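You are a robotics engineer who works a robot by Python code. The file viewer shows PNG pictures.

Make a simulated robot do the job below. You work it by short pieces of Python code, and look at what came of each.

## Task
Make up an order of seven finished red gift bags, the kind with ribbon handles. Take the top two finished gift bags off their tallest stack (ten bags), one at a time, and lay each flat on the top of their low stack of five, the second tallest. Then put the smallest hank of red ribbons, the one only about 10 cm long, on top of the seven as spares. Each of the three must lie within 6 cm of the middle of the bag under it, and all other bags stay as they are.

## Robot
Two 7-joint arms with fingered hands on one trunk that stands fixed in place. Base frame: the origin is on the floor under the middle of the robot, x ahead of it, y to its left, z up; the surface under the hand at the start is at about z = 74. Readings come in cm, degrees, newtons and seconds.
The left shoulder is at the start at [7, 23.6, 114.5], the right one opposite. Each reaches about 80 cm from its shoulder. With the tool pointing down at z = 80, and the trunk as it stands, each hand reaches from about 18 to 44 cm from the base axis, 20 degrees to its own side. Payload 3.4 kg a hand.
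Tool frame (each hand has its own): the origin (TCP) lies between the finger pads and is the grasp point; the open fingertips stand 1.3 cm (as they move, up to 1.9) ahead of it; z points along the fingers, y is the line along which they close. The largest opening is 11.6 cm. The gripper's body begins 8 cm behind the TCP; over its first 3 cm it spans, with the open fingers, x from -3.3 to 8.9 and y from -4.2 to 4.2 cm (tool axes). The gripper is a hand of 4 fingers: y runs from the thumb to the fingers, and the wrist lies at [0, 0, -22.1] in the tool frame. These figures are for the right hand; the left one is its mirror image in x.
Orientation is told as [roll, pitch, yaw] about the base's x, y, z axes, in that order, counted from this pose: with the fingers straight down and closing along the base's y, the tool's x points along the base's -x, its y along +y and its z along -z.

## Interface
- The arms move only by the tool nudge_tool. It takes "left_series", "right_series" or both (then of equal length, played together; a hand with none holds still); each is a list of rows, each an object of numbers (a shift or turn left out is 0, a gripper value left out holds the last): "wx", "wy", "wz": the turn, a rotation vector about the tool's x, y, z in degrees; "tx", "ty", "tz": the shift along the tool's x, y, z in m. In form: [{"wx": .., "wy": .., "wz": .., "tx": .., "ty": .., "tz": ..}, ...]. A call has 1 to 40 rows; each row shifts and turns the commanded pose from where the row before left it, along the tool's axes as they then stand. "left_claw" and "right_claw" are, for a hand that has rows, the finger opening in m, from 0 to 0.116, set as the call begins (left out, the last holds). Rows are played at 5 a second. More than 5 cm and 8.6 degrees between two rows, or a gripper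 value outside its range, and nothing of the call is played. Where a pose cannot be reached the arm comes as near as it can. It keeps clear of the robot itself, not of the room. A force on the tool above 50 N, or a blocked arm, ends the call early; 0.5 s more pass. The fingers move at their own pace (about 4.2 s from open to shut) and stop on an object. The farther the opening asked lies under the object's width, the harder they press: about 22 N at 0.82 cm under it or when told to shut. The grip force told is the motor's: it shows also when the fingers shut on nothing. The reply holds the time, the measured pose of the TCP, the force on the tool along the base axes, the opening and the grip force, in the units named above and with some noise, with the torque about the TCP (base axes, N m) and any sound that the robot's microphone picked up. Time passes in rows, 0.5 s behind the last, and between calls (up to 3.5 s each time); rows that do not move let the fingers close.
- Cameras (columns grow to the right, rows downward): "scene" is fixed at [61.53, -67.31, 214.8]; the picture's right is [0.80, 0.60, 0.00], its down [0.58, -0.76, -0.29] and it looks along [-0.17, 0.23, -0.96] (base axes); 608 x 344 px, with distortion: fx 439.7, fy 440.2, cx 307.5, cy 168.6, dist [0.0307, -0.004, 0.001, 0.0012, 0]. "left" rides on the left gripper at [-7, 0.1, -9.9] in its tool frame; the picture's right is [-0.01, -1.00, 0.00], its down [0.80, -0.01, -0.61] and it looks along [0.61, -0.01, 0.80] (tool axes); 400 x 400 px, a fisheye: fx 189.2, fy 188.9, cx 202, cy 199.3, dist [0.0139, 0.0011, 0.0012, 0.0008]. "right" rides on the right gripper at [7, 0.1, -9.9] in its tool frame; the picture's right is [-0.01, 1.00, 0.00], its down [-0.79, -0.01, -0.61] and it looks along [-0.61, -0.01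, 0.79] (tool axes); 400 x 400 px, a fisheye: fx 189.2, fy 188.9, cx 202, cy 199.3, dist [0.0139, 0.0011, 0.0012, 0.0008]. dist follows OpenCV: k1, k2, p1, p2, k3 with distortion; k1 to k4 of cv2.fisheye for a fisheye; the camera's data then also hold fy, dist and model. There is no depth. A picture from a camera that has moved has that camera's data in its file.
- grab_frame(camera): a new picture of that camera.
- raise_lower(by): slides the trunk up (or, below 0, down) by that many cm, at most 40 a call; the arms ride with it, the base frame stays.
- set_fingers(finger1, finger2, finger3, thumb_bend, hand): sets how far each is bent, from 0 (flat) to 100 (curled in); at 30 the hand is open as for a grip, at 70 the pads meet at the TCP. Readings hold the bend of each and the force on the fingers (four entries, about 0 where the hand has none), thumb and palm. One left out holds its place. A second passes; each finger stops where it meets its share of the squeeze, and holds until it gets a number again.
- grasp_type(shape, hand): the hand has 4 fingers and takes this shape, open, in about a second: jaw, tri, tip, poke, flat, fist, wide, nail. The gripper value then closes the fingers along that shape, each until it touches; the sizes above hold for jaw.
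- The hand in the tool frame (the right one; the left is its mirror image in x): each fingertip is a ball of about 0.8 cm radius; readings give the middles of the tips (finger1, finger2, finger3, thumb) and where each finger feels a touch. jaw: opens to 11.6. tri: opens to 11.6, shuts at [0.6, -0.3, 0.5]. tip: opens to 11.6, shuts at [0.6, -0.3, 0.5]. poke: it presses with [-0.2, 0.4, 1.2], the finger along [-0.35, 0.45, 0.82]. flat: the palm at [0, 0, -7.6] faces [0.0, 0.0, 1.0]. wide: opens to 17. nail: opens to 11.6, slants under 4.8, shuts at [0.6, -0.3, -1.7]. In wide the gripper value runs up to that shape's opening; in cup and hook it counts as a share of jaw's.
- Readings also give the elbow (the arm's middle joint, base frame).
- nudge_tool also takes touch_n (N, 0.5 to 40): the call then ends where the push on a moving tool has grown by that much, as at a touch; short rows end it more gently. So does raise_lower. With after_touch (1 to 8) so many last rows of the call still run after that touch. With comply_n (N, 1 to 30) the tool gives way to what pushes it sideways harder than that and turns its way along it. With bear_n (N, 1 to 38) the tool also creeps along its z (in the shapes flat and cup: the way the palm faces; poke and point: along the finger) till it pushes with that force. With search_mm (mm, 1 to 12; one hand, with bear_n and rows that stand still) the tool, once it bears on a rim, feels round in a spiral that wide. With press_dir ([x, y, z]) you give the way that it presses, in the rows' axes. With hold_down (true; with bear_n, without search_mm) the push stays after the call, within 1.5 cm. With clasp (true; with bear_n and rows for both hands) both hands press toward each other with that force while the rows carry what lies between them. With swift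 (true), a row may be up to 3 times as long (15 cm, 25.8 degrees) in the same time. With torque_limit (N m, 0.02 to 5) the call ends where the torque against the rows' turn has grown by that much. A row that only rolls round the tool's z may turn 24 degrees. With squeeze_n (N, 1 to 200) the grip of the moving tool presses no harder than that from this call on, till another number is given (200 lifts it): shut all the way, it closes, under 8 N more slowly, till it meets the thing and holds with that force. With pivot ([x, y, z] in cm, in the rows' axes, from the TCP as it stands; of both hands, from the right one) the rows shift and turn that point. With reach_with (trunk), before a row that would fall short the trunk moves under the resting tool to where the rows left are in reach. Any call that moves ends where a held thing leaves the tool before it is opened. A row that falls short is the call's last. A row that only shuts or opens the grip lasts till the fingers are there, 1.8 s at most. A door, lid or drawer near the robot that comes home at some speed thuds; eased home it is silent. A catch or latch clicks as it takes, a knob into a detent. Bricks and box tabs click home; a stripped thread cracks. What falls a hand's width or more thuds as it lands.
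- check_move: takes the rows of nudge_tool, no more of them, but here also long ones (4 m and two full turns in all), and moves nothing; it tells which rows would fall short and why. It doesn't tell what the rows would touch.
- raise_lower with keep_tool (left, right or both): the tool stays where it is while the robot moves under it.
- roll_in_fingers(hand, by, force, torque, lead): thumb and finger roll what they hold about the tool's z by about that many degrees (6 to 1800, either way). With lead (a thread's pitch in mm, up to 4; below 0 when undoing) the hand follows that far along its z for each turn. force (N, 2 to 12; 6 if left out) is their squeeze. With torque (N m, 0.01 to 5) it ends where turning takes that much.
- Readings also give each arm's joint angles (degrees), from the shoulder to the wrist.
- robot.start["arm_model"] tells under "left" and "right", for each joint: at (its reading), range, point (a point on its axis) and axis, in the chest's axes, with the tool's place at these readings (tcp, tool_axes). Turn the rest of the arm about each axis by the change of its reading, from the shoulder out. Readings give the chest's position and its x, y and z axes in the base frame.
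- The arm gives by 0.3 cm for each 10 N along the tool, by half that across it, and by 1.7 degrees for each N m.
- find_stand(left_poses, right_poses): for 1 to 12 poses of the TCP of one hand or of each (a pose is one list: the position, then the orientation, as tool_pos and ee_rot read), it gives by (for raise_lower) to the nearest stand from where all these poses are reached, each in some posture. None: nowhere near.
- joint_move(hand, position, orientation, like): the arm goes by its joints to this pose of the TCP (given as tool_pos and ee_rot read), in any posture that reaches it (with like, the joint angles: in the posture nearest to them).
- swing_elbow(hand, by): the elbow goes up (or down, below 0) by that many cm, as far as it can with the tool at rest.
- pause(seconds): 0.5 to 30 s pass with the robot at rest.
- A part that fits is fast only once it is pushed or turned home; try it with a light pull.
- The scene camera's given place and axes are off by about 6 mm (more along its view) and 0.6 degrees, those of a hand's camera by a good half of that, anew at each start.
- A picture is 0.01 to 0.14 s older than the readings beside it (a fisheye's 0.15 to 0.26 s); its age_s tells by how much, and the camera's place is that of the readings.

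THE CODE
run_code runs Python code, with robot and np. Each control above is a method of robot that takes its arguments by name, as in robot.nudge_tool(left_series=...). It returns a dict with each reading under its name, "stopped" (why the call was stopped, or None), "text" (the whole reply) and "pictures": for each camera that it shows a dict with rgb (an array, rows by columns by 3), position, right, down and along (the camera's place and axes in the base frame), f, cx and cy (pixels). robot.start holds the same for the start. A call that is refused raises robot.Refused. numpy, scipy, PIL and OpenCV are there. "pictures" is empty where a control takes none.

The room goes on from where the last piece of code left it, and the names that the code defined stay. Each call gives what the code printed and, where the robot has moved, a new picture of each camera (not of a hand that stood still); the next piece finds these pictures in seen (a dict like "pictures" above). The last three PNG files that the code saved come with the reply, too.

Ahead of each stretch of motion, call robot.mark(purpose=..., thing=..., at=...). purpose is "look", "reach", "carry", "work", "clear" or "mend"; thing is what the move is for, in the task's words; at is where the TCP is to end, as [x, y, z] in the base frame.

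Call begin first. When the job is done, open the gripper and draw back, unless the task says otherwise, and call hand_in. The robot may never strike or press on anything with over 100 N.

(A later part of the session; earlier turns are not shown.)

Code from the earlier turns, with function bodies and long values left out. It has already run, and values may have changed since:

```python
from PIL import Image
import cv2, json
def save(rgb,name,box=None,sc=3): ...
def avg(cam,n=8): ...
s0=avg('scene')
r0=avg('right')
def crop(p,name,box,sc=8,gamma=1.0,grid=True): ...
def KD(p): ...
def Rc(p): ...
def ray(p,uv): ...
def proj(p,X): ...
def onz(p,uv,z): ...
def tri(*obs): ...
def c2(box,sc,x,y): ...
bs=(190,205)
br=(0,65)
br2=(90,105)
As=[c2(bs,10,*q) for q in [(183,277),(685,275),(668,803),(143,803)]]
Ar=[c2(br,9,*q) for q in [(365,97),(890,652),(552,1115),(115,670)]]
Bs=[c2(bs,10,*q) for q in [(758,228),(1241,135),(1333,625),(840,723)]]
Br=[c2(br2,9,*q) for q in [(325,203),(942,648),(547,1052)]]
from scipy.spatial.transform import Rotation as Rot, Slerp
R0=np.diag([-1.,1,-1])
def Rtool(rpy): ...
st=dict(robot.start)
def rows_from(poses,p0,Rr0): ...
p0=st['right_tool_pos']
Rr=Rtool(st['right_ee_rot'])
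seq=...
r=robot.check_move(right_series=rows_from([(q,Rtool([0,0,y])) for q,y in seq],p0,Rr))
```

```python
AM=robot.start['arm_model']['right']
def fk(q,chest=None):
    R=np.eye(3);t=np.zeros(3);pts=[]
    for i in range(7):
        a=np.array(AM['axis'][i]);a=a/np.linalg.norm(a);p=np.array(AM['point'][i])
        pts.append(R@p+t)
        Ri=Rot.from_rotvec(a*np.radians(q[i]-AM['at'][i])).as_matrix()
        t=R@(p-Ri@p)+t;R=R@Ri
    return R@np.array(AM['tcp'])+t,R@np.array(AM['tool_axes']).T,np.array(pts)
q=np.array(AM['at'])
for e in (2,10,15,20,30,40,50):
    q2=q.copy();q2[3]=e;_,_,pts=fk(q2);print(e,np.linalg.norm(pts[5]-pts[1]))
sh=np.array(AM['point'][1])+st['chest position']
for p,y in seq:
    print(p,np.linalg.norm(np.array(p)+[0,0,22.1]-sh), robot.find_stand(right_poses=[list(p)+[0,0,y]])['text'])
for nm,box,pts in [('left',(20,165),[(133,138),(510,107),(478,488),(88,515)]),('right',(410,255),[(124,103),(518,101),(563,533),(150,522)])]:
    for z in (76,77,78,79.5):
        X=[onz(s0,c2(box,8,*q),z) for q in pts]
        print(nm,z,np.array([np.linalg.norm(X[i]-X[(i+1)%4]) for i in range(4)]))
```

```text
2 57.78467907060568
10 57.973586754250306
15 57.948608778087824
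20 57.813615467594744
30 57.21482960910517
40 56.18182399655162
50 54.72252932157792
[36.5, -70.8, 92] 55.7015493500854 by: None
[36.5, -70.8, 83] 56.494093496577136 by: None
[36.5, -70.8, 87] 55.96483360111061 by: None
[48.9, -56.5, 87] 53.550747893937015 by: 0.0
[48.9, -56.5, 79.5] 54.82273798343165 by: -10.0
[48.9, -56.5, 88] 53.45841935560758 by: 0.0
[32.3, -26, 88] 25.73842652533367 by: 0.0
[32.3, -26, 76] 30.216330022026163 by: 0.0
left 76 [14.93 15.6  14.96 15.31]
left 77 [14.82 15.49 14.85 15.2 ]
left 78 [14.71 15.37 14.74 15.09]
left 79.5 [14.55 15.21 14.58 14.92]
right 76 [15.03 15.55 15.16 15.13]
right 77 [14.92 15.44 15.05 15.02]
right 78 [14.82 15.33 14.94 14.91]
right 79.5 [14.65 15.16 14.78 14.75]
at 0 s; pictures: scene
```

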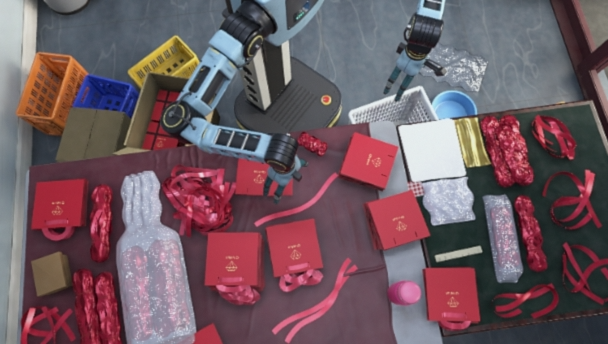

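```python
from scipy.optimize import least_squares
CA=np.array(st['chest axes']).T; CP=np.array(st['chest position'])
def fkb(q,dz=0):
    p,R,pts=fk(q); o=CP+[0,0,dz]
    return CA@p+o,CA@R,pts@CA.T+o
print(fkb(AM['at'])[0])
def ik(p,yaw,q3,dz,q0=(60,70,30,50,-90,90,60)):
    Rt=Rtool([0,0,yaw])
    def f(q):
        a,R,_=fkb(q,dz); return np.r_[a-p,Rot.from_matrix(R.T@Rt).as_rotvec(degrees=True)*.5,(q[2]-q3)*.2]
    r=least_squares(f,np.array(q0,float)); return r.x,r.cost,fkb(r.x,dz)[2][3]
for dz in (0,-7):
  for p,y in [([35.6,-69.6,92],-52.8),([35.6,-69.6,83],-52.8),([47.8,-55.5,79.5],-41.8),([32.3,-26,76],12)]:
    for q3 in (40,60,80,100):
        print(dz,p,*ik(np.array(p),y,q3,dz))
```

```text
[ 37.45 -44.32  99.37]
0 [35.6, -69.6, 92] [-47.73  95.57  40.    53.   -82.26  86.   109.41] 6.082477971011393e-17 [ 11.87 -50.55 115.87]
0 [35.6, -69.6, 92] [-64.27  94.36  60.    53.01 -85.88  87.68 109.58] 6.533775112698142e-17 [ 11.79 -50.59 115.16]
0 [35.6, -69.6, 92] [-81.79  93.89  80.    53.01 -88.47  88.89 109.64] 1.4875910382002119e-28 [ 11.77 -50.6  114.65]
0 [35.6, -69.6, 92] [-99.56  93.89 100.    53.01 -90.79  89.98 109.65] 1.5038965574554389e-27 [ 11.76 -50.6  114.19]
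0 [35.6, -69.6, 83] [-71.05 100.47  40.    48.31 -65.45  69.6  105.59] 7.725875200121585e-18 [ 14.19 -50.07 114.6 ]
0 [35.6, -69.6, 83] [-84.95  98.53  60.    48.31 -72.21  72.12 106.62] 1.2236450156529787e-25 [ 13.68 -50.19 113.62]
0 [35.6, -69.6, 83] [-100.26   97.73   80.     48.31  -77.31   74.13  107.2 ] 6.412393890356354e-28 [ 13.36 -50.23 112.83]
0 [35.6, -69.6, 83] [-115.97   97.73  100.     48.31  -81.92   76.01  107.55] 5.9362365507214395e-24 [ 13.11 -50.23 112.08]
0 [47.8, -55.5, 79.5] [-78.61 118.86  40.    57.52 -60.93  60.76 117.98] 1.1192307624571524e-26 [ 22.03 -46.58 115.25]
0 [47.8, -55.5, 79.5] [-89.11 114.86  60.    57.53 -72.97  65.92 120.43] 1.5188538183837646e-23 [ 20.84 -47.28 113.25]
0 [47.8, -55.5, 79.5] [-101.2   113.07   80.     57.53  -82.58   70.54  121.51] 7.311697141512907e-28 [ 20.03 -47.57 111.4 ]
0 [47.8, -55.5, 79.5] [-113.78  113.07  100.     57.53  -91.33   74.99  121.76] 9.602971430701166e-27 [ 19.45 -47.57 109.56]
0 [32.3, -26, 76] [ -76.83  113.22   40.    128.94 -111.79   57.87  144.19] 7.584802166836367e-28 [ 19.72 -47.92 115.18]
0 [32.3, -26, 76] [ -94.88  107.86   60.    128.95 -114.65   64.82  140.8 ] 5.242105872530334e-28 [ 17.66 -48.78 112.13]
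0 [32.3, -26, 76] [-113.53  105.87   80.    128.95 -116.81   69.56  138.32] 1.036713036297397e-18 [ 16.22 -49.05 109.95]
0 [32.3, -26, 76] [-132.32  105.87  100.    128.95 -118.87   73.71  136.01] 1.0764097215211584e-26 [ 14.94 -49.04 107.97]
-7 [35.6, -69.6, 92] [-36.98  98.11  40.    50.67 -86.72  96.21 108.7 ] 8.663430339415679e-18 [ 12.24 -50.33 110.69]
-7 [35.6, -69.6, 92] [-52.11  96.48  60.    50.67 -91.81  98.48 108.73] 7.00322157676387e-28 [ 12.33 -50.4  109.75]
-7 [35.6, -69.6, 92] [-68.49  95.83  80.    50.68 -95.62 100.16 108.62] 1.6880620489658958e-25 [ 12.45 -50.43 109.06]
-7 [35.6, -69.6, 92] [-85.21  95.83 100.    50.68 -99.1  101.69 108.42] 1.3153891544326874e-26 [ 12.6  -50.43 108.43]
-7 [35.6, -69.6, 83] [-52.11  95.88  40.    52.73 -79.63  82.5  109.11] 1.5318188868162988e-21 [ 12.08 -50.53 108.59]
-7 [35.6, -69.6, 83] [-68.48  94.61  60.    52.73 -83.46  84.25 109.37] 1.5481628589545308e-19 [ 11.94 -50.57 107.85]
-7 [35.6, -69.6, 83] [-85.86  94.13  80.    52.73 -86.2   85.51 109.49] 1.162376599648318e-27 [ 11.88 -50.58 107.32]
-7 [35.6, -69.6, 83] [-103.5    94.12  100.     52.74  -88.67   86.66  109.54] 3.1638835208627486e-27 [ 11.84 -50.58 106.84]
-7 [47.8, -55.5, 79.5] [-65.82 114.38  40.    63.43 -67.77  70.43 121.4 ] 1.1639031914203356e-19 [ 19.8  -47.66 110.78]
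-7 [47.8, -55.5, 79.5] [-77.72 110.55  60.    63.43 -77.59  75.56 123.08] 3.4525651513669465e-24 [ 19.03 -48.25 108.61]
-7 [47.8, -55.5, 79.5] [-91.19 108.88  80.    63.44 -85.32  79.89 123.74] 7.818823151794882e-20 [ 18.58 -48.47 106.73]
-7 [47.8, -55.5, 79.5] [-105.12  108.88  100.     63.44  -92.41   83.97  123.82] 4.240102333803107e-25 [ 18.32 -48.47 104.95]
-7 [32.3, -26, 76] [ -62.63  106.26   40.    136.13 -102.21   68.43  139.44] 4.388153382711769e-28 [ 16.45 -49.25 109.86]
-7 [32.3, -26, 76] [ -81.46  102.32   60.    136.13 -104.71   73.84  138.07] 8.742217484524985e-21 [ 15.45 -49.7  107.28]
-7 [32.3, -26, 76] [-100.66  100.9    80.    136.13 -106.44   77.47  137.03] 8.262148347189171e-23 [ 14.78 -49.83 105.51]
-7 [32.3, -26, 76] [-119.96  100.9   100.    136.13 -108.01   80.66  136.02] 1.4140670338007296e-27 [ 14.2  -49.83 103.93]
at 0 s; pictures: none, as the robot has not moved
```

```python
def lin(pa,ya,pb,yb,n):
    return [(np.array(pa)+(np.array(pb)-np.array(pa))*s,Rtool([0,0,ya+(yb-ya)*s])) for s in np.arange(1,n+1)/n]
A=[35.6,-69.6];B=[47.8,-55.5]
path=lin(p0,0,A+[92],-52.8,9)+lin(A+[92],-52.8,A+[82.5],-52.8,3)+lin(A+[82.5],-52.8,A+[86],-52.8,2)+lin(A+[86],-52.8,B+[85],-41.8,6)+lin(B+[85],-41.8,B+[79],-41.8,4)
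print(robot.check_move(right_series=rows_from(path,p0,Rr))['text'])
def ik1(p,yaw,q1,dz,q0=(30,70,-20,50,-90,90,100)):
    Rt=Rtool([0,0,yaw])
    def f(q):
        a,R,_=fkb(q,dz); return np.r_[a-p,Rot.from_matrix(R.T@Rt).as_rotvec(degrees=True)*.5,(q[0]-q1)*.2]
    r=least_squares(f,np.array(q0,float)); return r.x,round(r.cost,4),fkb(r.x,dz)[2][3]
for dz in (0,-7):
  for p,y in [(A+[92],-52.8),(A+[83],-52.8),(B+[79.5],-41.8),([32.3,-26,76],12)]:
    for q1 in (0,30,60):
        print(dz,p,*ik1(np.array(p),y,q1,dz))
print(robot.find_stand(right_poses=[A+[82.5,0,0,-52.8],B+[79,0,0,-41.8],[32.3,-26,76,0,0,12],[32.3,-26,84,0,0,12]])['text'])
```

```text
every row is in reach
right fingertips at the last pose, as now bent (base frame): [[50.6, -49.2, 78.5], [53.5, -51.8, 78.5], [44.7, -61.6, 78.5], [41.8, -59.1, 78.5]]
0 [35.6, -69.6, 92] [  0.06  89.54  -0.    59.26 -90.55  88.56 112.06] 0.5306 [  9.93 -50.86 114.26]
0 [35.6, -69.6, 92] [  30.     80.09  -14.63   52.98 -106.43   97.15  108.55] 0.0 [ 12.18 -50.32 111.17]
0 [35.6, -69.6, 92] [ 60.    85.48 -56.55  52.97 -93.93  91.45 109.58] 0.0 [ 11.79 -50.58 113.57]
0 [35.6, -69.6, 83] [   2.05   77.25   -0.     57.21 -102.02   83.22  110.79] 1.0098 [ 10.15 -50.18 108.54]
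0 [35.6, -69.6, 83] [ 30.    78.21 -31.87  48.27 -96.77  82.24 107.61] 0.0 [ 12.71 -49.97 109.57]
0 [35.6, -69.6, 83] [ 60.    82.12 -74.8   48.27 -83.16  76.53 107.61] 0.0 [ 13.06 -50.22 111.87]
0 [47.8, -55.5, 79.5] [  17.1    52.89   -0.     73.82 -130.13   92.88  118.84] 11.5194 [ 14.66 -45.31  99.55]
0 [47.8, -55.5, 79.5] [  31.73   44.7    -0.01   59.47 -142.81   97.96  110.63] 0.1192 [ 19.73 -42.74  99.45]
0 [47.8, -55.5, 79.5] [ 60.    66.24 -69.88  57.47 -95.83  77.32 121.59] 0.0 [ 19.23 -47.45 108.58]
0 [32.3, -26, 76] [  -0.     59.19  -26.82  128.92 -129.96   91.17  124.02] 0.0 [  9.62 -46.33  99.36]
0 [32.3, -26, 76] [  30.     72.3   -61.06  128.92 -121.18   78.    133.44] 0.0 [ 13.61 -48.8  105.9 ]
0 [32.3, -26, 76] [  60.     74.33  -93.1   128.92 -117.5    71.01  137.52] 0.0 [ 15.77 -49.07 109.26]
-7 [35.6, -69.6, 92] [ -1.31  99.07  -0.    58.25 -81.73  92.17 111.42] 0.7553 [ 10.03 -50.52 111.72]
-7 [35.6, -69.6, 92] [  31.38   78.91   -0.01   57.32 -116.71  109.23  108.32] 0.5752 [ 12.25 -50.34 104.47]
-7 [35.6, -69.6, 92] [  60.     81.24  -35.14   50.64 -109.96  106.22  107.2 ] 0.0 [ 13.26 -50.29 106.6 ]
-7 [35.6, -69.6, 83] [  0.41  86.83  -0.    59.14 -93.06  87.44 111.99] 0.5563 [  9.94 -50.81 105.98]
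-7 [35.6, -69.6, 83] [  30.     81.35  -21.28   52.7  -101.41   92.55  109.01] 0.0 [ 11.95 -50.39 104.35]
-7 [35.6, -69.6, 83] [ 60.    85.4  -61.    52.7  -91.27  87.87 109.53] 0.0 [ 11.82 -50.57 106.33]
-7 [47.8, -55.5, 79.5] [  17.04   61.62   -0.     80.73 -120.92   97.57  123.38] 13.9357 [ 13.62 -47.57  95.88]
-7 [47.8, -55.5, 79.5] [  33.92   49.32   -0.     67.23 -138.71  106.85  113.83] 0.5956 [ 19.39 -44.24  94.28]
-7 [47.8, -55.5, 79.5] [  60.     69.12  -57.76   63.39 -100.92   88.85  123.23] 0.0 [ 18.23 -48.2  102.79]
-7 [32.3, -26, 76] [   0.     54.38  -13.68  136.11 -124.48  106.65  123.32] 0.0 [  9.85 -45.34  91.  ]
-7 [32.3, -26, 76] [  30.     75.88  -48.57  136.11 -111.25   86.85  133.78] 0.0 [ 13.08 -49.5  100.84]
-7 [32.3, -26, 76] [  60.     79.09  -79.95  136.1  -108.01   80.67  136.  ] 0.0 [ 14.19 -49.83 103.93]
by: -10.0
at 0 s; pictures: scene
```

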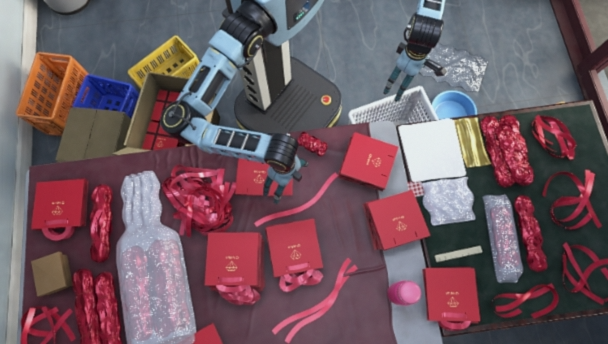

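```python
tgt=[35.5,-61,90];yw=-48
ql,c,el=ik1(np.array(tgt),yw,40,0);print(ql,c,el)
qs=np.array(AM['at'])
zs=[fkb(qs+(ql-qs)*s)[0] for s in np.linspace(0,1,6)];print(np.array(zs))
def show(r):
    global st
    st=r
    print('stopped',r['stopped'],'t',r['time'])
    for k in r:
        if k.startswith('right_') or 'sound' in k or k=='chest position': print(' ',k,r[k])
if min(z[2] for z in zs)>88.5:
    robot.mark(purpose='reach',thing='top finished gift bag of the tallest stack',at=[35.6,-69.6,83])
    show(robot.grasp_type(shape='wide',hand='right'))
    r=robot.joint_move(hand='right',position=tgt,orientation=[0,0,yw],like=[float(x) for x in ql]);show(r)
    r1=avg('right'); s1=avg('scene',4)
    crop(r1,'r.png',(0,0,400,400),3)
```

```text
[ 40.    98.75 -51.54  82.79 -81.84  79.81 123.76] 0.0 [  7.18 -50.88 117.11]
[[ 37.45 -44.32  99.37]
 [ 38.92 -45.18  97.31]
 [ 39.62 -47.37  95.27]
 [ 39.43 -50.87  93.33]
 [ 38.14 -55.53  91.58]
 [ 35.5  -61.    90.  ]]
stopped None t 0.9
  right_tool_pos [37.57, -44.63, 99.32]
  right_ee_rot [0.1, 0.2, 0.0]
  right_ft_force [0.1, 0.1, -0.1]
  right_moment [0.02, 0.02, -0.01]
  right_grip_width 16.93
  right_finger_force 0.0
  right_shape wide
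  right_bend [0.0, 0.0, 0.0, 0.0]
  right_finger forces [0.1, 0.1, 0.0, 0.0, 0.1, 0.0]
  right_fingertips [[1.9, 9.38, -1.38], [-1.87, 9.38, -1.38], [-1.91, -9.4, -1.33], [1.88, -9.39, -1.46]]
  right_joint angles [-0.9, 79.6, 20.3, 111.1, -93.2, 111.7, 108.5]
  right_elbow [9.61, -50.71, 110.49]
  chest position [0.35, -0.09, 114.47]
stopped None t 3.0
  right_tool_pos [35.69, -61.18, 89.96]
  right_ee_rot [0.0, -0.1, -47.9]
  right_ft_force [0.4, -0.2, 0.0]
  right_moment [0.0, 0.03, 0.01]
  right_grip_width 16.98
  right_finger_force 0.1
  right_shape wide
  right_bend [0.0, 0.0, 0.0, 0.0]
  right_finger forces [0.1, 0.0, 0.1, 0.0, 0.0, 0.0]
  right_fingertips [[1.94, 9.4, -1.37], [-1.82, 9.44, -1.41], [-1.86, -9.37, -1.43], [1.88, -9.39, -1.46]]
  right_joint angles [39.4, 99.4, -51.4, 83.7, -81.6, 79.1, 124.2]
  right_elbow [7.0, -51.24, 117.44]
  chest position [0.37, -0.28, 114.66]
at 3 s; pictures: scene, right, r.png
```

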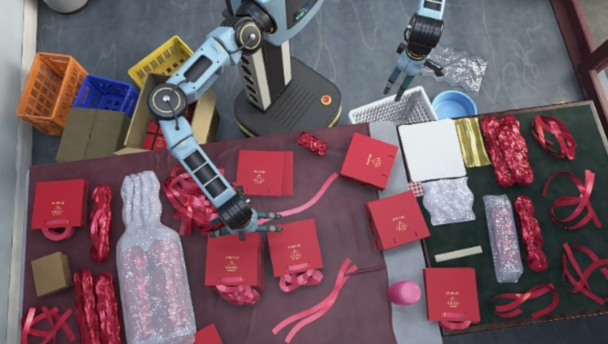

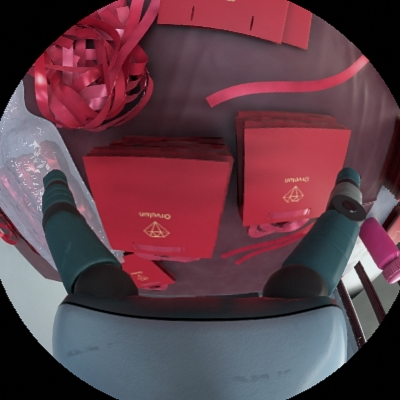

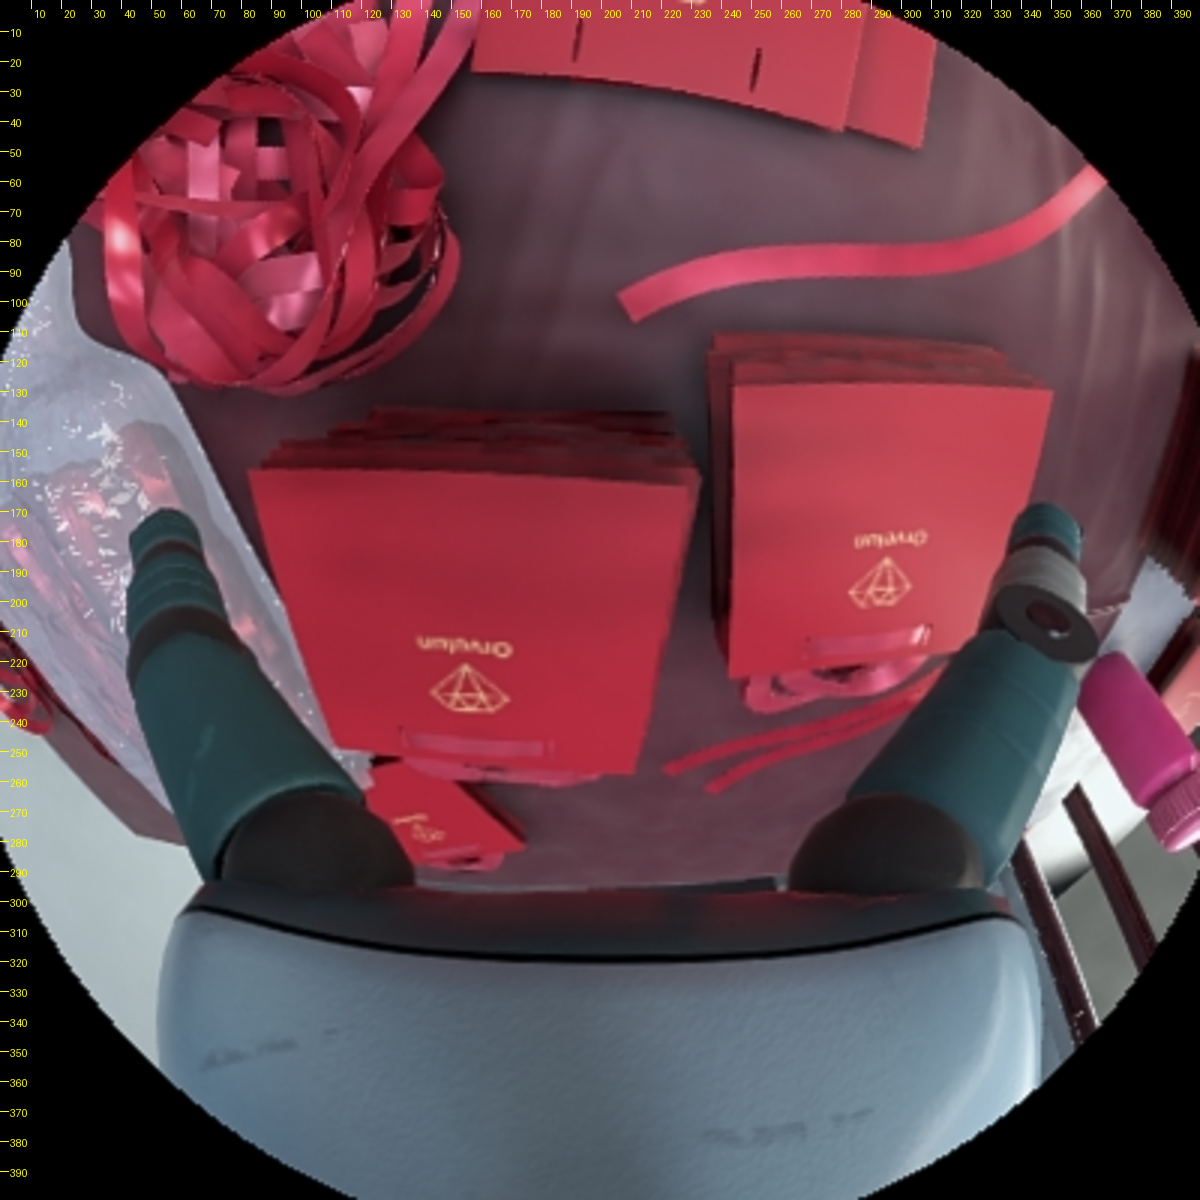

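```python
def avg(cam,n=8):
    fr=[robot.grab_frame(camera=cam) for _ in range(n)]
    ps=[f['pictures'][cam] for f in fr]
    p=dict(ps[-1]); p['rgbf']=np.mean([q['rgb'].astype(float) for q in ps],0);p['rgb']=np.clip(p['rgbf'],0,255).astype(np.uint8)
    for k in ('position','right','down','along'): p[k]=np.mean([q[k] for q in ps],0)
    p['sd']=np.std([q['position'] for q in ps],0)
    return p
r1=avg('right',10);print(r1['position'],r1['sd'])
def cropR(p,name,box,sc,lo=20,hi=190):
    q=dict(p);g=np.clip((p['rgbf']-lo*0)/(hi)*255,0,255)
    q['rgb']=g.astype(np.uint8);return crop(q,name,box,sc,0.8)
cropR(r1,'a.png',(75,125,145,175),16,hi=170)
cropR(r1,'b.png',(195,100,265,185),14,hi=170)
cropR(r1,'c.png',(190,180,260,270),12,hi=190)
```

```text
[ 31.02 -55.85  99.73] [0. 0. 0.]
at 3 s; pictures: a.png, b.png, c.png
```

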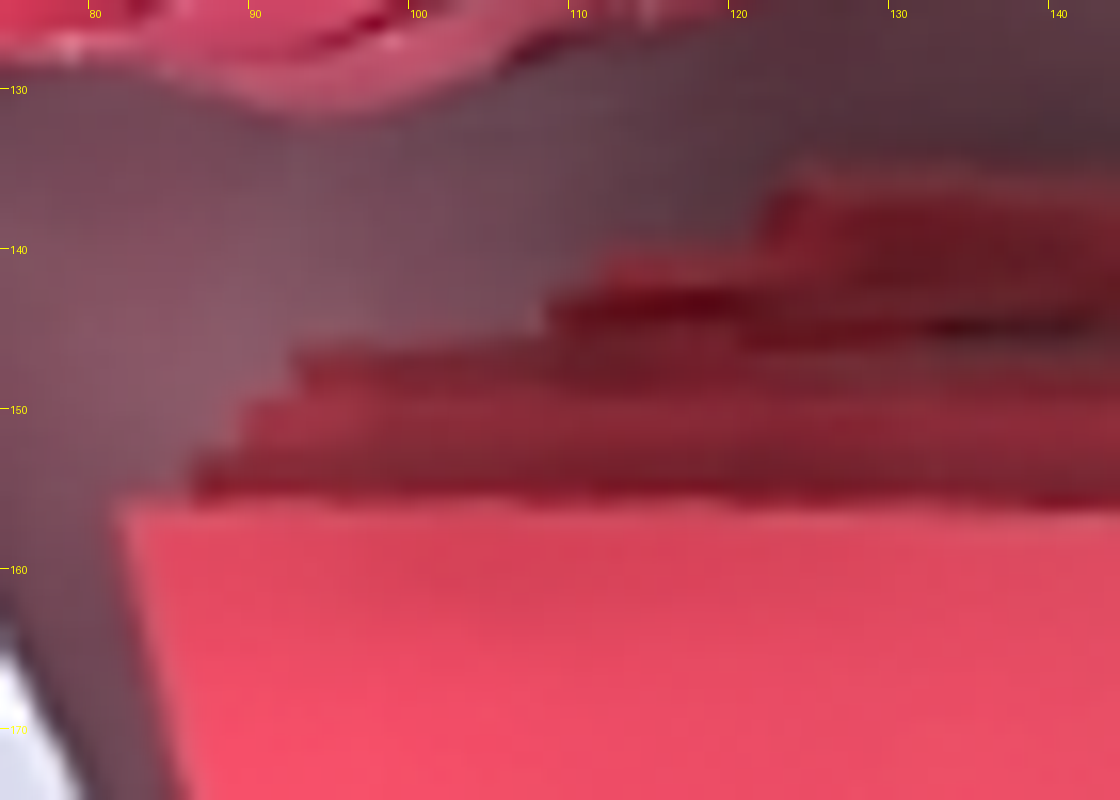

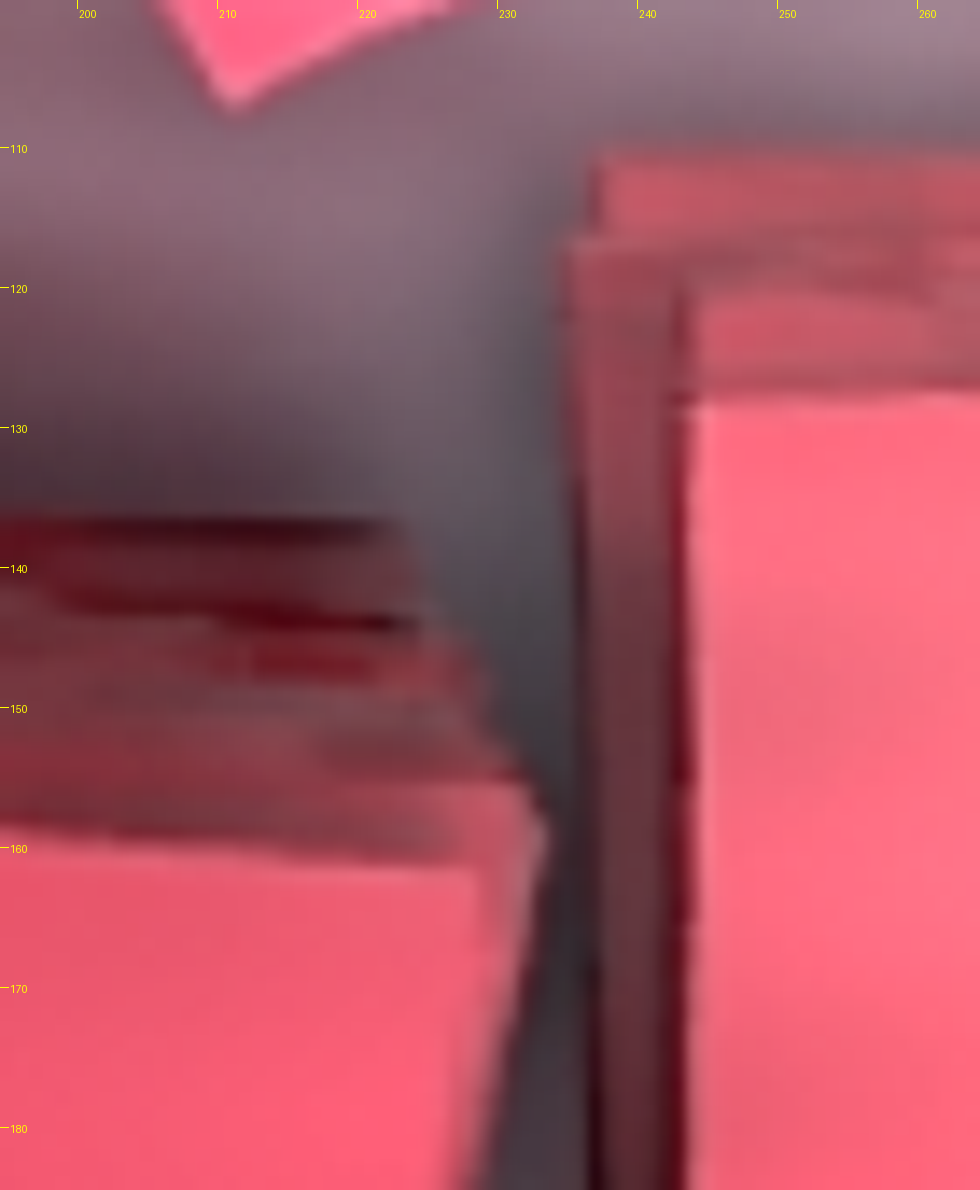

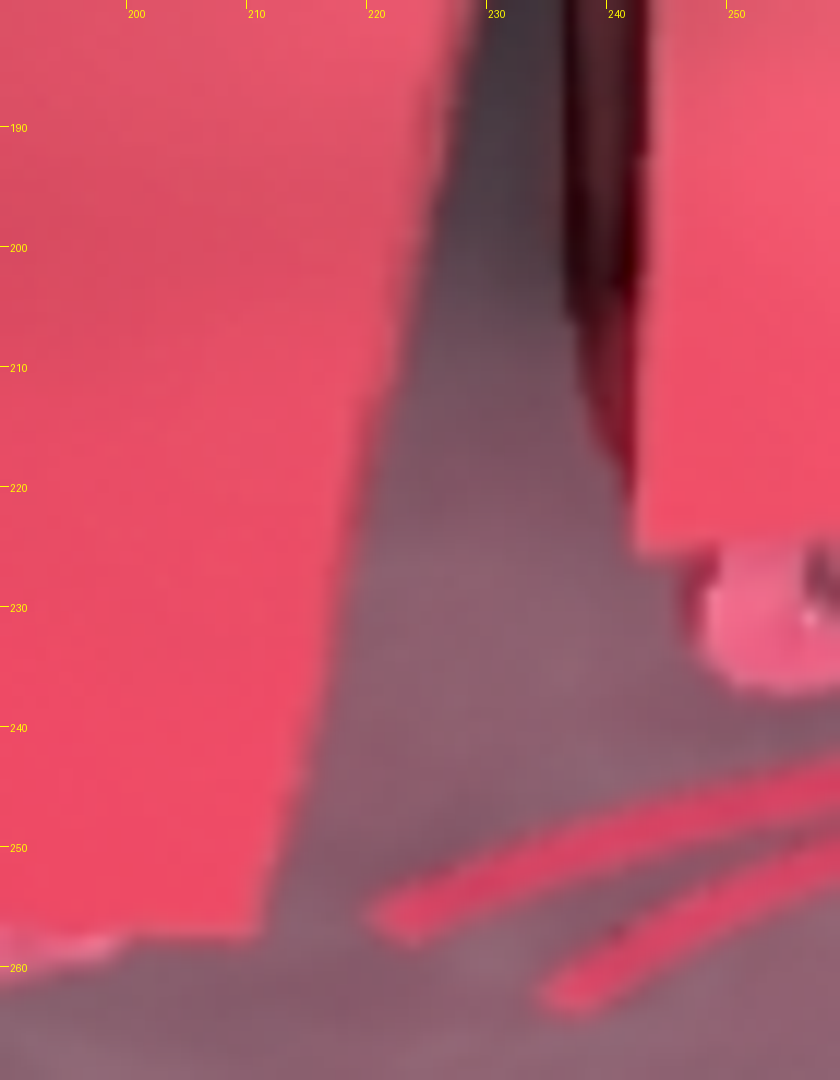

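```python
from PIL import ImageDraw
def tipcircle(p,s,tip,rad=0.8):
    X=np.array(s['right_tool_pos'])+Rtool(s['right_ee_rot'])@np.array(tip)
    d=X-p['position'];d/=np.linalg.norm(d);a=np.cross(d,[0,0,1]);a/=np.linalg.norm(a);b=np.cross(d,a)
    return proj(p,X),[proj(p,X+rad*(np.cos(t)*a+np.sin(t)*b)) for t in np.linspace(0,2*np.pi,24)]
def tiles(items,name,half=18,sc=12,gamma=.7,cols=3):
    ims=[]
    for p,c,pts in items:
        box=(int(c[0])-half,int(c[1])-half,int(c[0])+half,int(c[1])+half)
        im=crop(p,'/tmp/t.jpg',box,sc,gamma);d=ImageDraw.Draw(im)
        for q in pts:
            x=(q[0]-box[0]+.5)*sc;y=(q[1]-box[1]+.5)*sc;d.ellipse([x-1.5,y-1.5,x+1.5,y+1.5],fill='lime')
        ims.append(im)
    w=ims[0].width;rows=(len(ims)+cols-1)//cols
    out=Image.new('RGB',(w*cols,w*rows))
    for i,im in enumerate(ims): out.paste(im,((i%cols)*w,(i//cols)*w))
    out.save(name)
st1=dict(st);st0=robot.start
it=[]
for t in [[1.9,6.6,.5],[-1.9,6.6,.5],[-1.9,-6.6,.5],[1.9,-6.6,.5]]: it.append((r0,*tipcircle(r0,st0,t)))
for t in [[1.9,9.39,-1.41],[1.9,-9.39,-1.41]]: it.append((r1,*tipcircle(r1,st1,t)))
tiles(it,'a.png')
for p,s in ((r0,st0),(r1,st1)):
    R=Rtool(s['right_ee_rot']);print(R.T@(p['position']-s['right_tool_pos']),(R.T@Rc(p)).round(4).tolist())
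A0=[tri((s0,a),(r0,b))[0] for a,b in zip(As,Ar)]
B0=[tri((s0,a),(r0,b))[0] for a,b in zip(Bs,Br)]+[onz(s0,Bs[3],79.5)]
tiles([(r1,proj(r1,X),[proj(r1,X)]) for X in A0+B0],'b.png',half=12,sc=14,gamma=1,cols=4)
print([proj(r1,X) for X in A0+B0])
```

```text
[ 6.97  0.13 -9.83] [[-0.0074, -0.7936, -0.6085], [1.0, -0.0063, -0.0039], [-0.0008, -0.6085, 0.7936]]
[ 7.07  0.11 -9.78] [[-0.0107, -0.7955, -0.6058], [1.0, -0.0075, -0.0077], [0.0015, -0.6059, 0.7956]]
[array([ 81.39, 156.77]), array([227.33, 163.04]), array([209.95, 258.37]), array([110.42, 248.86]), array([240.83, 129.24]), array([350.32, 129.7 ]), array([325.35, 216.78]), array([239.07, 226.66])]
at 3 s; pictures: a.png, b.png
```

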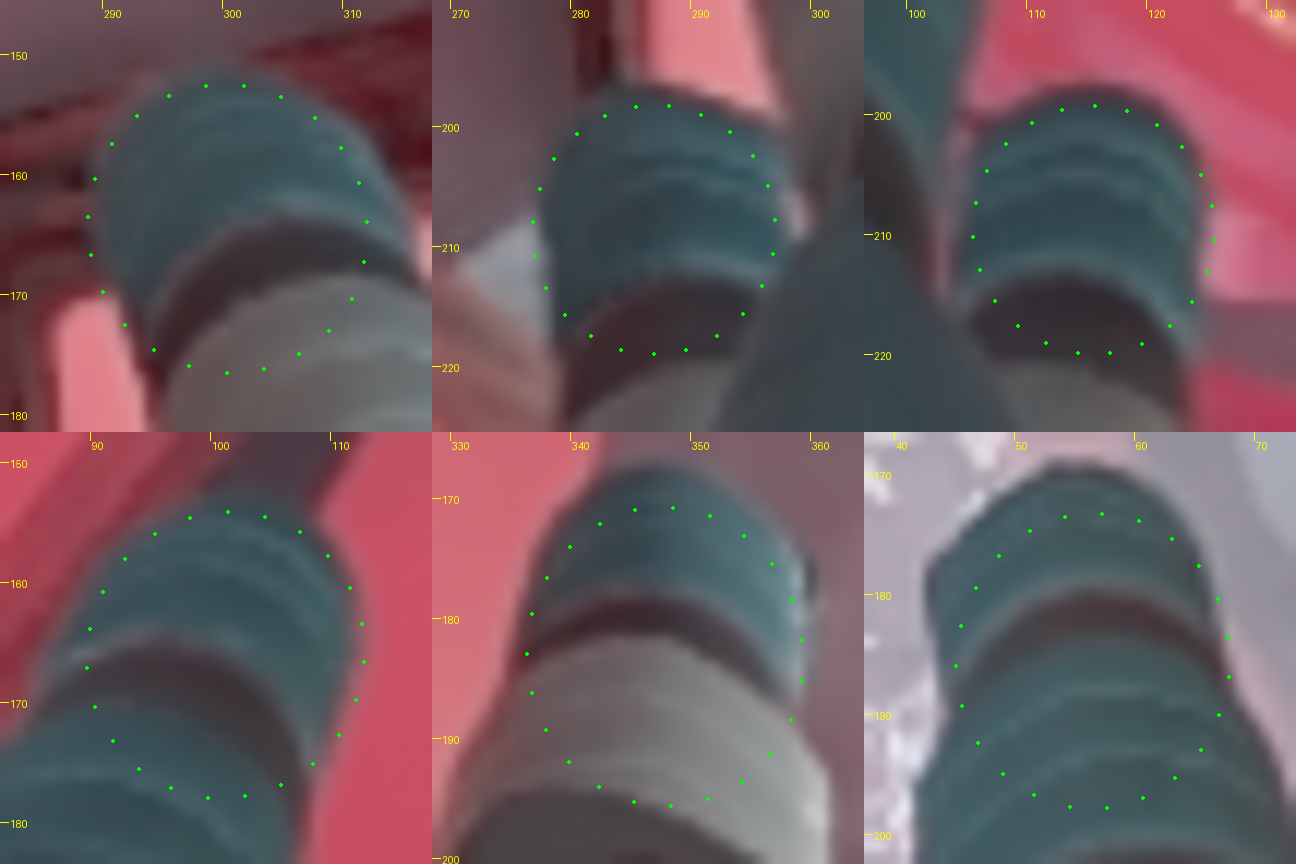

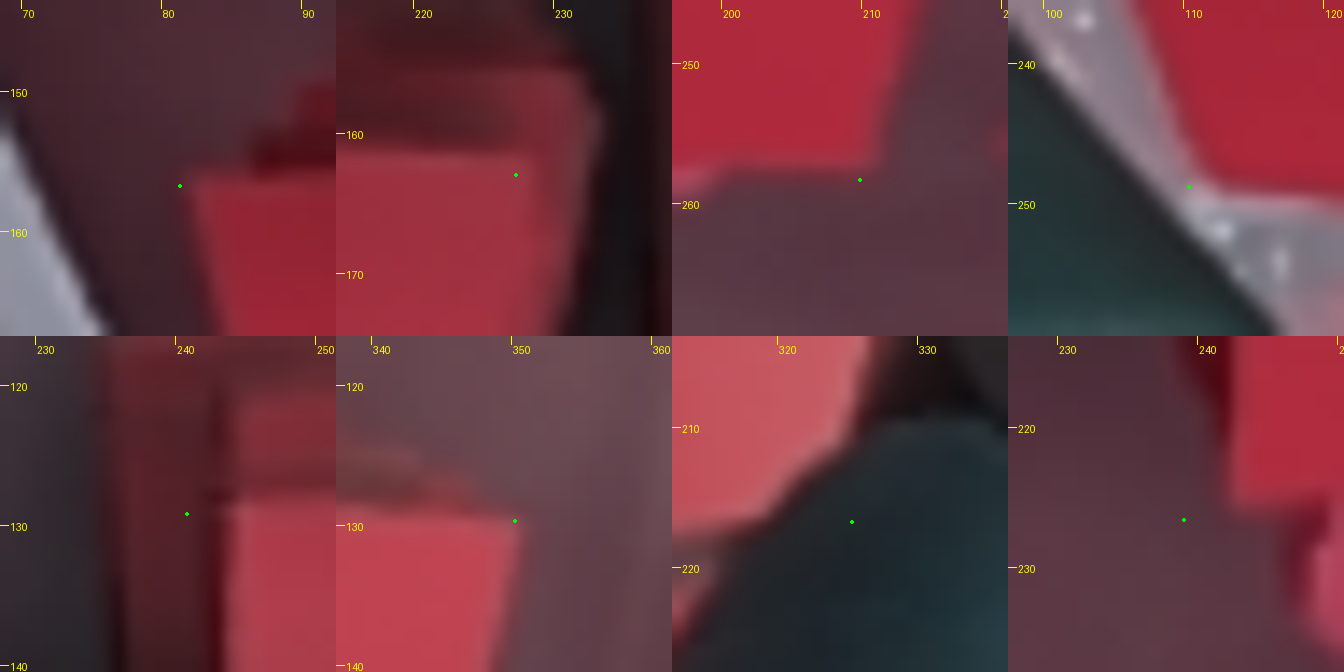

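```python
A1=[(81.8,155.7),(228.6,161.6),(210.9,257.4),(111.6,248.9)]
B1=[(243.7,127.6),(351.0,129.6),None,(242.3,225.8)]
obs=[]
for i in range(4): obs+= [(i,'s0',As[i]),(i,'r0',Ar[i]),(i,'r1',A1[i])]
Bs2=[c2(bs,10,763,229),Bs[1],Bs[2],c2(bs,10,846,722)]
for i in range(4):
    obs.append((4+i,'s0',Bs2[i]))
    if i<3: obs.append((4+i,'r0',Br[i]))
    if B1[i]: obs.append((4+i,'r1',B1[i]))
obs+=[(8,'s0',(878/3-.5,585/3-.5)),(8,'r0',(632/3-.5,339/3-.5)),(8,'r1',(922/3-.5,149/3-.5))]
obs+=[(9,'s0',c2(bs,10,655,200)),(9,'r0',(385/3-.5,299/3-.5)),(9,'r1',(626/3-.5,307/3-.5))]
obs+=[(10,'r0',(430/3-.5,100/3-.5)),(10,'r1',(471/3-.5,71/3-.5))]
views=dict(s0=s0,r0=r0,r1=r1)
def pert(p,e):
    q=dict(p);R=Rc(p);q['position']=p['position']+R@e[:3];R=R@Rot.from_rotvec(np.radians(e[3:])).as_matrix()
    q['right'],q['down'],q['along']=R.T;return q
def BA(obs,views):
    n=max(o[0] for o in obs)+1
    X0=np.array([tri(*[(views[v],uv) for j,v,uv in obs if j==i])[0] for i in range(n)])
    def f(x):
        V={k:pert(p,x[:6] if k[0]=='s' else x[6:12]) for k,p in views.items()};X=x[12:].reshape(-1,3)
        return np.r_[np.concatenate([(proj(V[v],X[i])-uv)/.5 for i,v,uv in obs]),x[:6]/[.5,.5,1,.5,.5,.5],x[6:12]/[.12,.15,.12,.3,.3,.3]]
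    r=least_squares(f,np.r_[np.zeros(12),X0.ravel()])
    sd=np.sqrt(np.diag(np.linalg.inv(r.jac.T@r.jac)))
    return r.x[:6],r.x[6:12],r.x[12:].reshape(-1,3),r,sd[12:].reshape(-1,3)
es,eh,X,res,sd=BA(obs,views);print(es,eh,res.cost);print(np.c_[X,sd])
for o in (0,4): print([round(np.linalg.norm(X[o+i]-X[o+(i+1)%4]),2) for i in range(4)],X[o:o+4].mean(0),np.degrees(np.arctan2(*(X[o+1]+X[o+2]-X[o]-X[o+3])[1::-1])))
cA=X[:4].mean(0);aA=np.arctan2(*(X[1]+X[2]-X[0]-X[3])[1::-1]);uA=np.array([np.cos(aA),np.sin(aA),0]);vA=np.array([np.sin(aA),-np.cos(aA),0])
def loc(P): return np.array([(P-cA)@uA,(P-cA)@vA,P[2]])
q=pert(r1,eh)
for uv in [(233.4,158.5),(231,170),(229,180),(225.3,200),(220.4,220),(216.3,240),(211.2,256)]: print(uv,loc(onz(q,uv,cA[2]-.9)),loc(onz(q,uv,cA[2]-1.8)))
for k,uv in enumerate([(86.3,153.3),(89.5,149.5),(92.5,146.3)]): print(uv,[loc(onz(q,uv,cA[2]-.9*j)) for j in (1,2,3)])
```

```text
[ 0.01  0.04 -0.15  0.09  0.23  0.11] [ 0.07 -0.02 -0.01 -0.09  0.03  0.07] 5.335640262643872
[[ 26.13 -68.82  83.91   0.12   0.21   0.27]
 [ 38.05 -59.94  83.88   0.15   0.13   0.25]
 [ 47.12 -72.01  83.85   0.2    0.22   0.21]
 [ 35.12 -80.95  83.88   0.16   0.27   0.23]
 [ 38.22 -56.99  79.46   0.14   0.12   0.28]
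 [ 48.34 -45.89  79.39   0.2    0.15   0.24]
 [ 59.45 -56.09  79.6    0.27   0.2    0.3 ]
 [ 49.43 -67.16  79.49   0.22   0.2    0.25]
 [ 37.68 -42.94  74.63   0.14   0.13   0.3 ]
 [ 34.05 -57.97  74.25   0.12   0.12   0.38]
 [ 22.28 -54.    74.83   0.11   0.08   0.36]]
[np.float64(14.86), np.float64(15.09), np.float64(14.96), np.float64(15.1)] [ 36.61 -70.43  83.88] 36.68695751426131
[np.float64(15.02), np.float64(15.09), np.float64(14.94), np.float64(15.14)] [ 48.86 -56.53  79.48] 47.751450813097854
(233.4, 158.5) [ 8.   -7.52 82.98] [ 8.2  -7.12 82.08]
(231, 170) [ 7.97 -6.22 82.98] [ 8.17 -5.75 82.08]
(229, 180) [ 7.96 -5.02 82.98] [ 8.15 -4.48 82.08]
(225.3, 200) [ 7.98 -2.37 82.98] [ 8.17 -1.69 82.08]
(220.4, 220) [ 7.87  0.75 82.98] [ 8.07  1.6  82.08]
(216.3, 240) [ 7.88  4.56 82.98] [ 8.08  5.62 82.08]
(211.2, 256) [ 7.64  8.38 82.98] [ 7.82  9.63 82.08]
(86.3, 153.3) [array([-7.46, -7.4 , 82.98]), array([-8.1 , -6.99, 82.08]), array([-8.73, -6.58, 81.18])]
(89.5, 149.5) [array([-6.94, -7.84, 82.98]), array([-7.55, -7.45, 82.08]), array([-8.15, -7.06, 81.18])]
(92.5, 146.3) [array([-6.49, -8.2 , 82.98]), array([-7.07, -7.83, 82.08]), array([-7.64, -7.46, 81.18])]
at 3 s; pictures: none, as the robot has not moved
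```

```python
cmd=dict(p=np.array(st['right_tool_pos'],float),R=Rtool([0,0,-48]))
def ease(n):
    t=np.arange(1,n+1)/n; return (1-np.cos(np.pi*t))/2 if n>2 else t
def play(poses,hold=0,**kw):
    rows=rows_from(poses,cmd['p'],cmd['R'])+[dict(tx=0.)]*hold
    r=robot.nudge_tool(right_series=rows,**kw)
    if r['stopped'] or (poses and np.linalg.norm(np.array(r['right_tool_pos'])-poses[-1][0])>.6):
        cmd['p']=np.array(r['right_tool_pos'],float);print(r['text'])
        if poses: cmd['R']=poses[-1][1] if Rot.from_matrix(poses[-1][1].T@Rtool(r['right_ee_rot'])).magnitude()<.02 else Rtool(r['right_ee_rot'])
    elif poses: cmd['p']=np.array(poses[-1][0],float);cmd['R']=poses[-1][1]
    show(r);print('cmd',cmd['p']);return r
def line(p,yaw,n,smooth=True):
    sl=Slerp([0,1],Rot.from_matrix([cmd['R'],Rtool([0,0,yaw])]))
    return [(cmd['p']+(np.array(p)-cmd['p'])*s,sl(min(s,1)).as_matrix()) for s in (ease(n) if smooth else np.arange(1,n+1)/n)]
gA=cA-1.2*vA+0.1*uA;yA=np.degrees(aA)-90;print(gA,yA)
robot.mark(purpose='reach',thing='top finished gift bag of the tallest stack',at=[float(gA[0]),float(gA[1]),83.1])
r=play(line([gA[0],gA[1],85.3],yA,7),right_claw=0.160)
r2=avg('right');st2=dict(st);s2=avg('scene',4)
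crop(r2,'r.png',(0,0,400,400),3)
crop(s2,'s.png',(170,195,340,315),8)
```

```text
[ 35.97 -69.41  83.88] -53.31304248573869
stopped None t 5.7
  right_tool_pos [35.87, -69.38, 85.3]
  right_ee_rot [0.1, 0.3, -53.5]
  right_ft_force [-0.6, 0.1, 0.0]
  right_moment [0.04, 0.01, -0.04]
  right_grip_width 15.95
  right_finger_force 0.0
  right_shape wide
  right_bend [5.0, 5.0, 5.0, 20.0]
  right_finger forces [0.0, 0.0, 0.0, 0.0, 0.1, 0.0]
  right_fingertips [[1.85, 8.85, -0.88], [-1.92, 8.91, -0.84], [-1.94, -8.89, -0.84], [1.87, -8.8, -0.84]]
  right_joint angles [41.3, 83.3, -47.7, 52.5, -90.0, 82.1, 110.7]
  right_elbow [11.89, -50.57, 111.94]
  chest position [0.37, -0.3, 114.66]
cmd [ 35.97 -69.41  85.3 ]
at 6 s; pictures: scene, right, r.png, s.png
```

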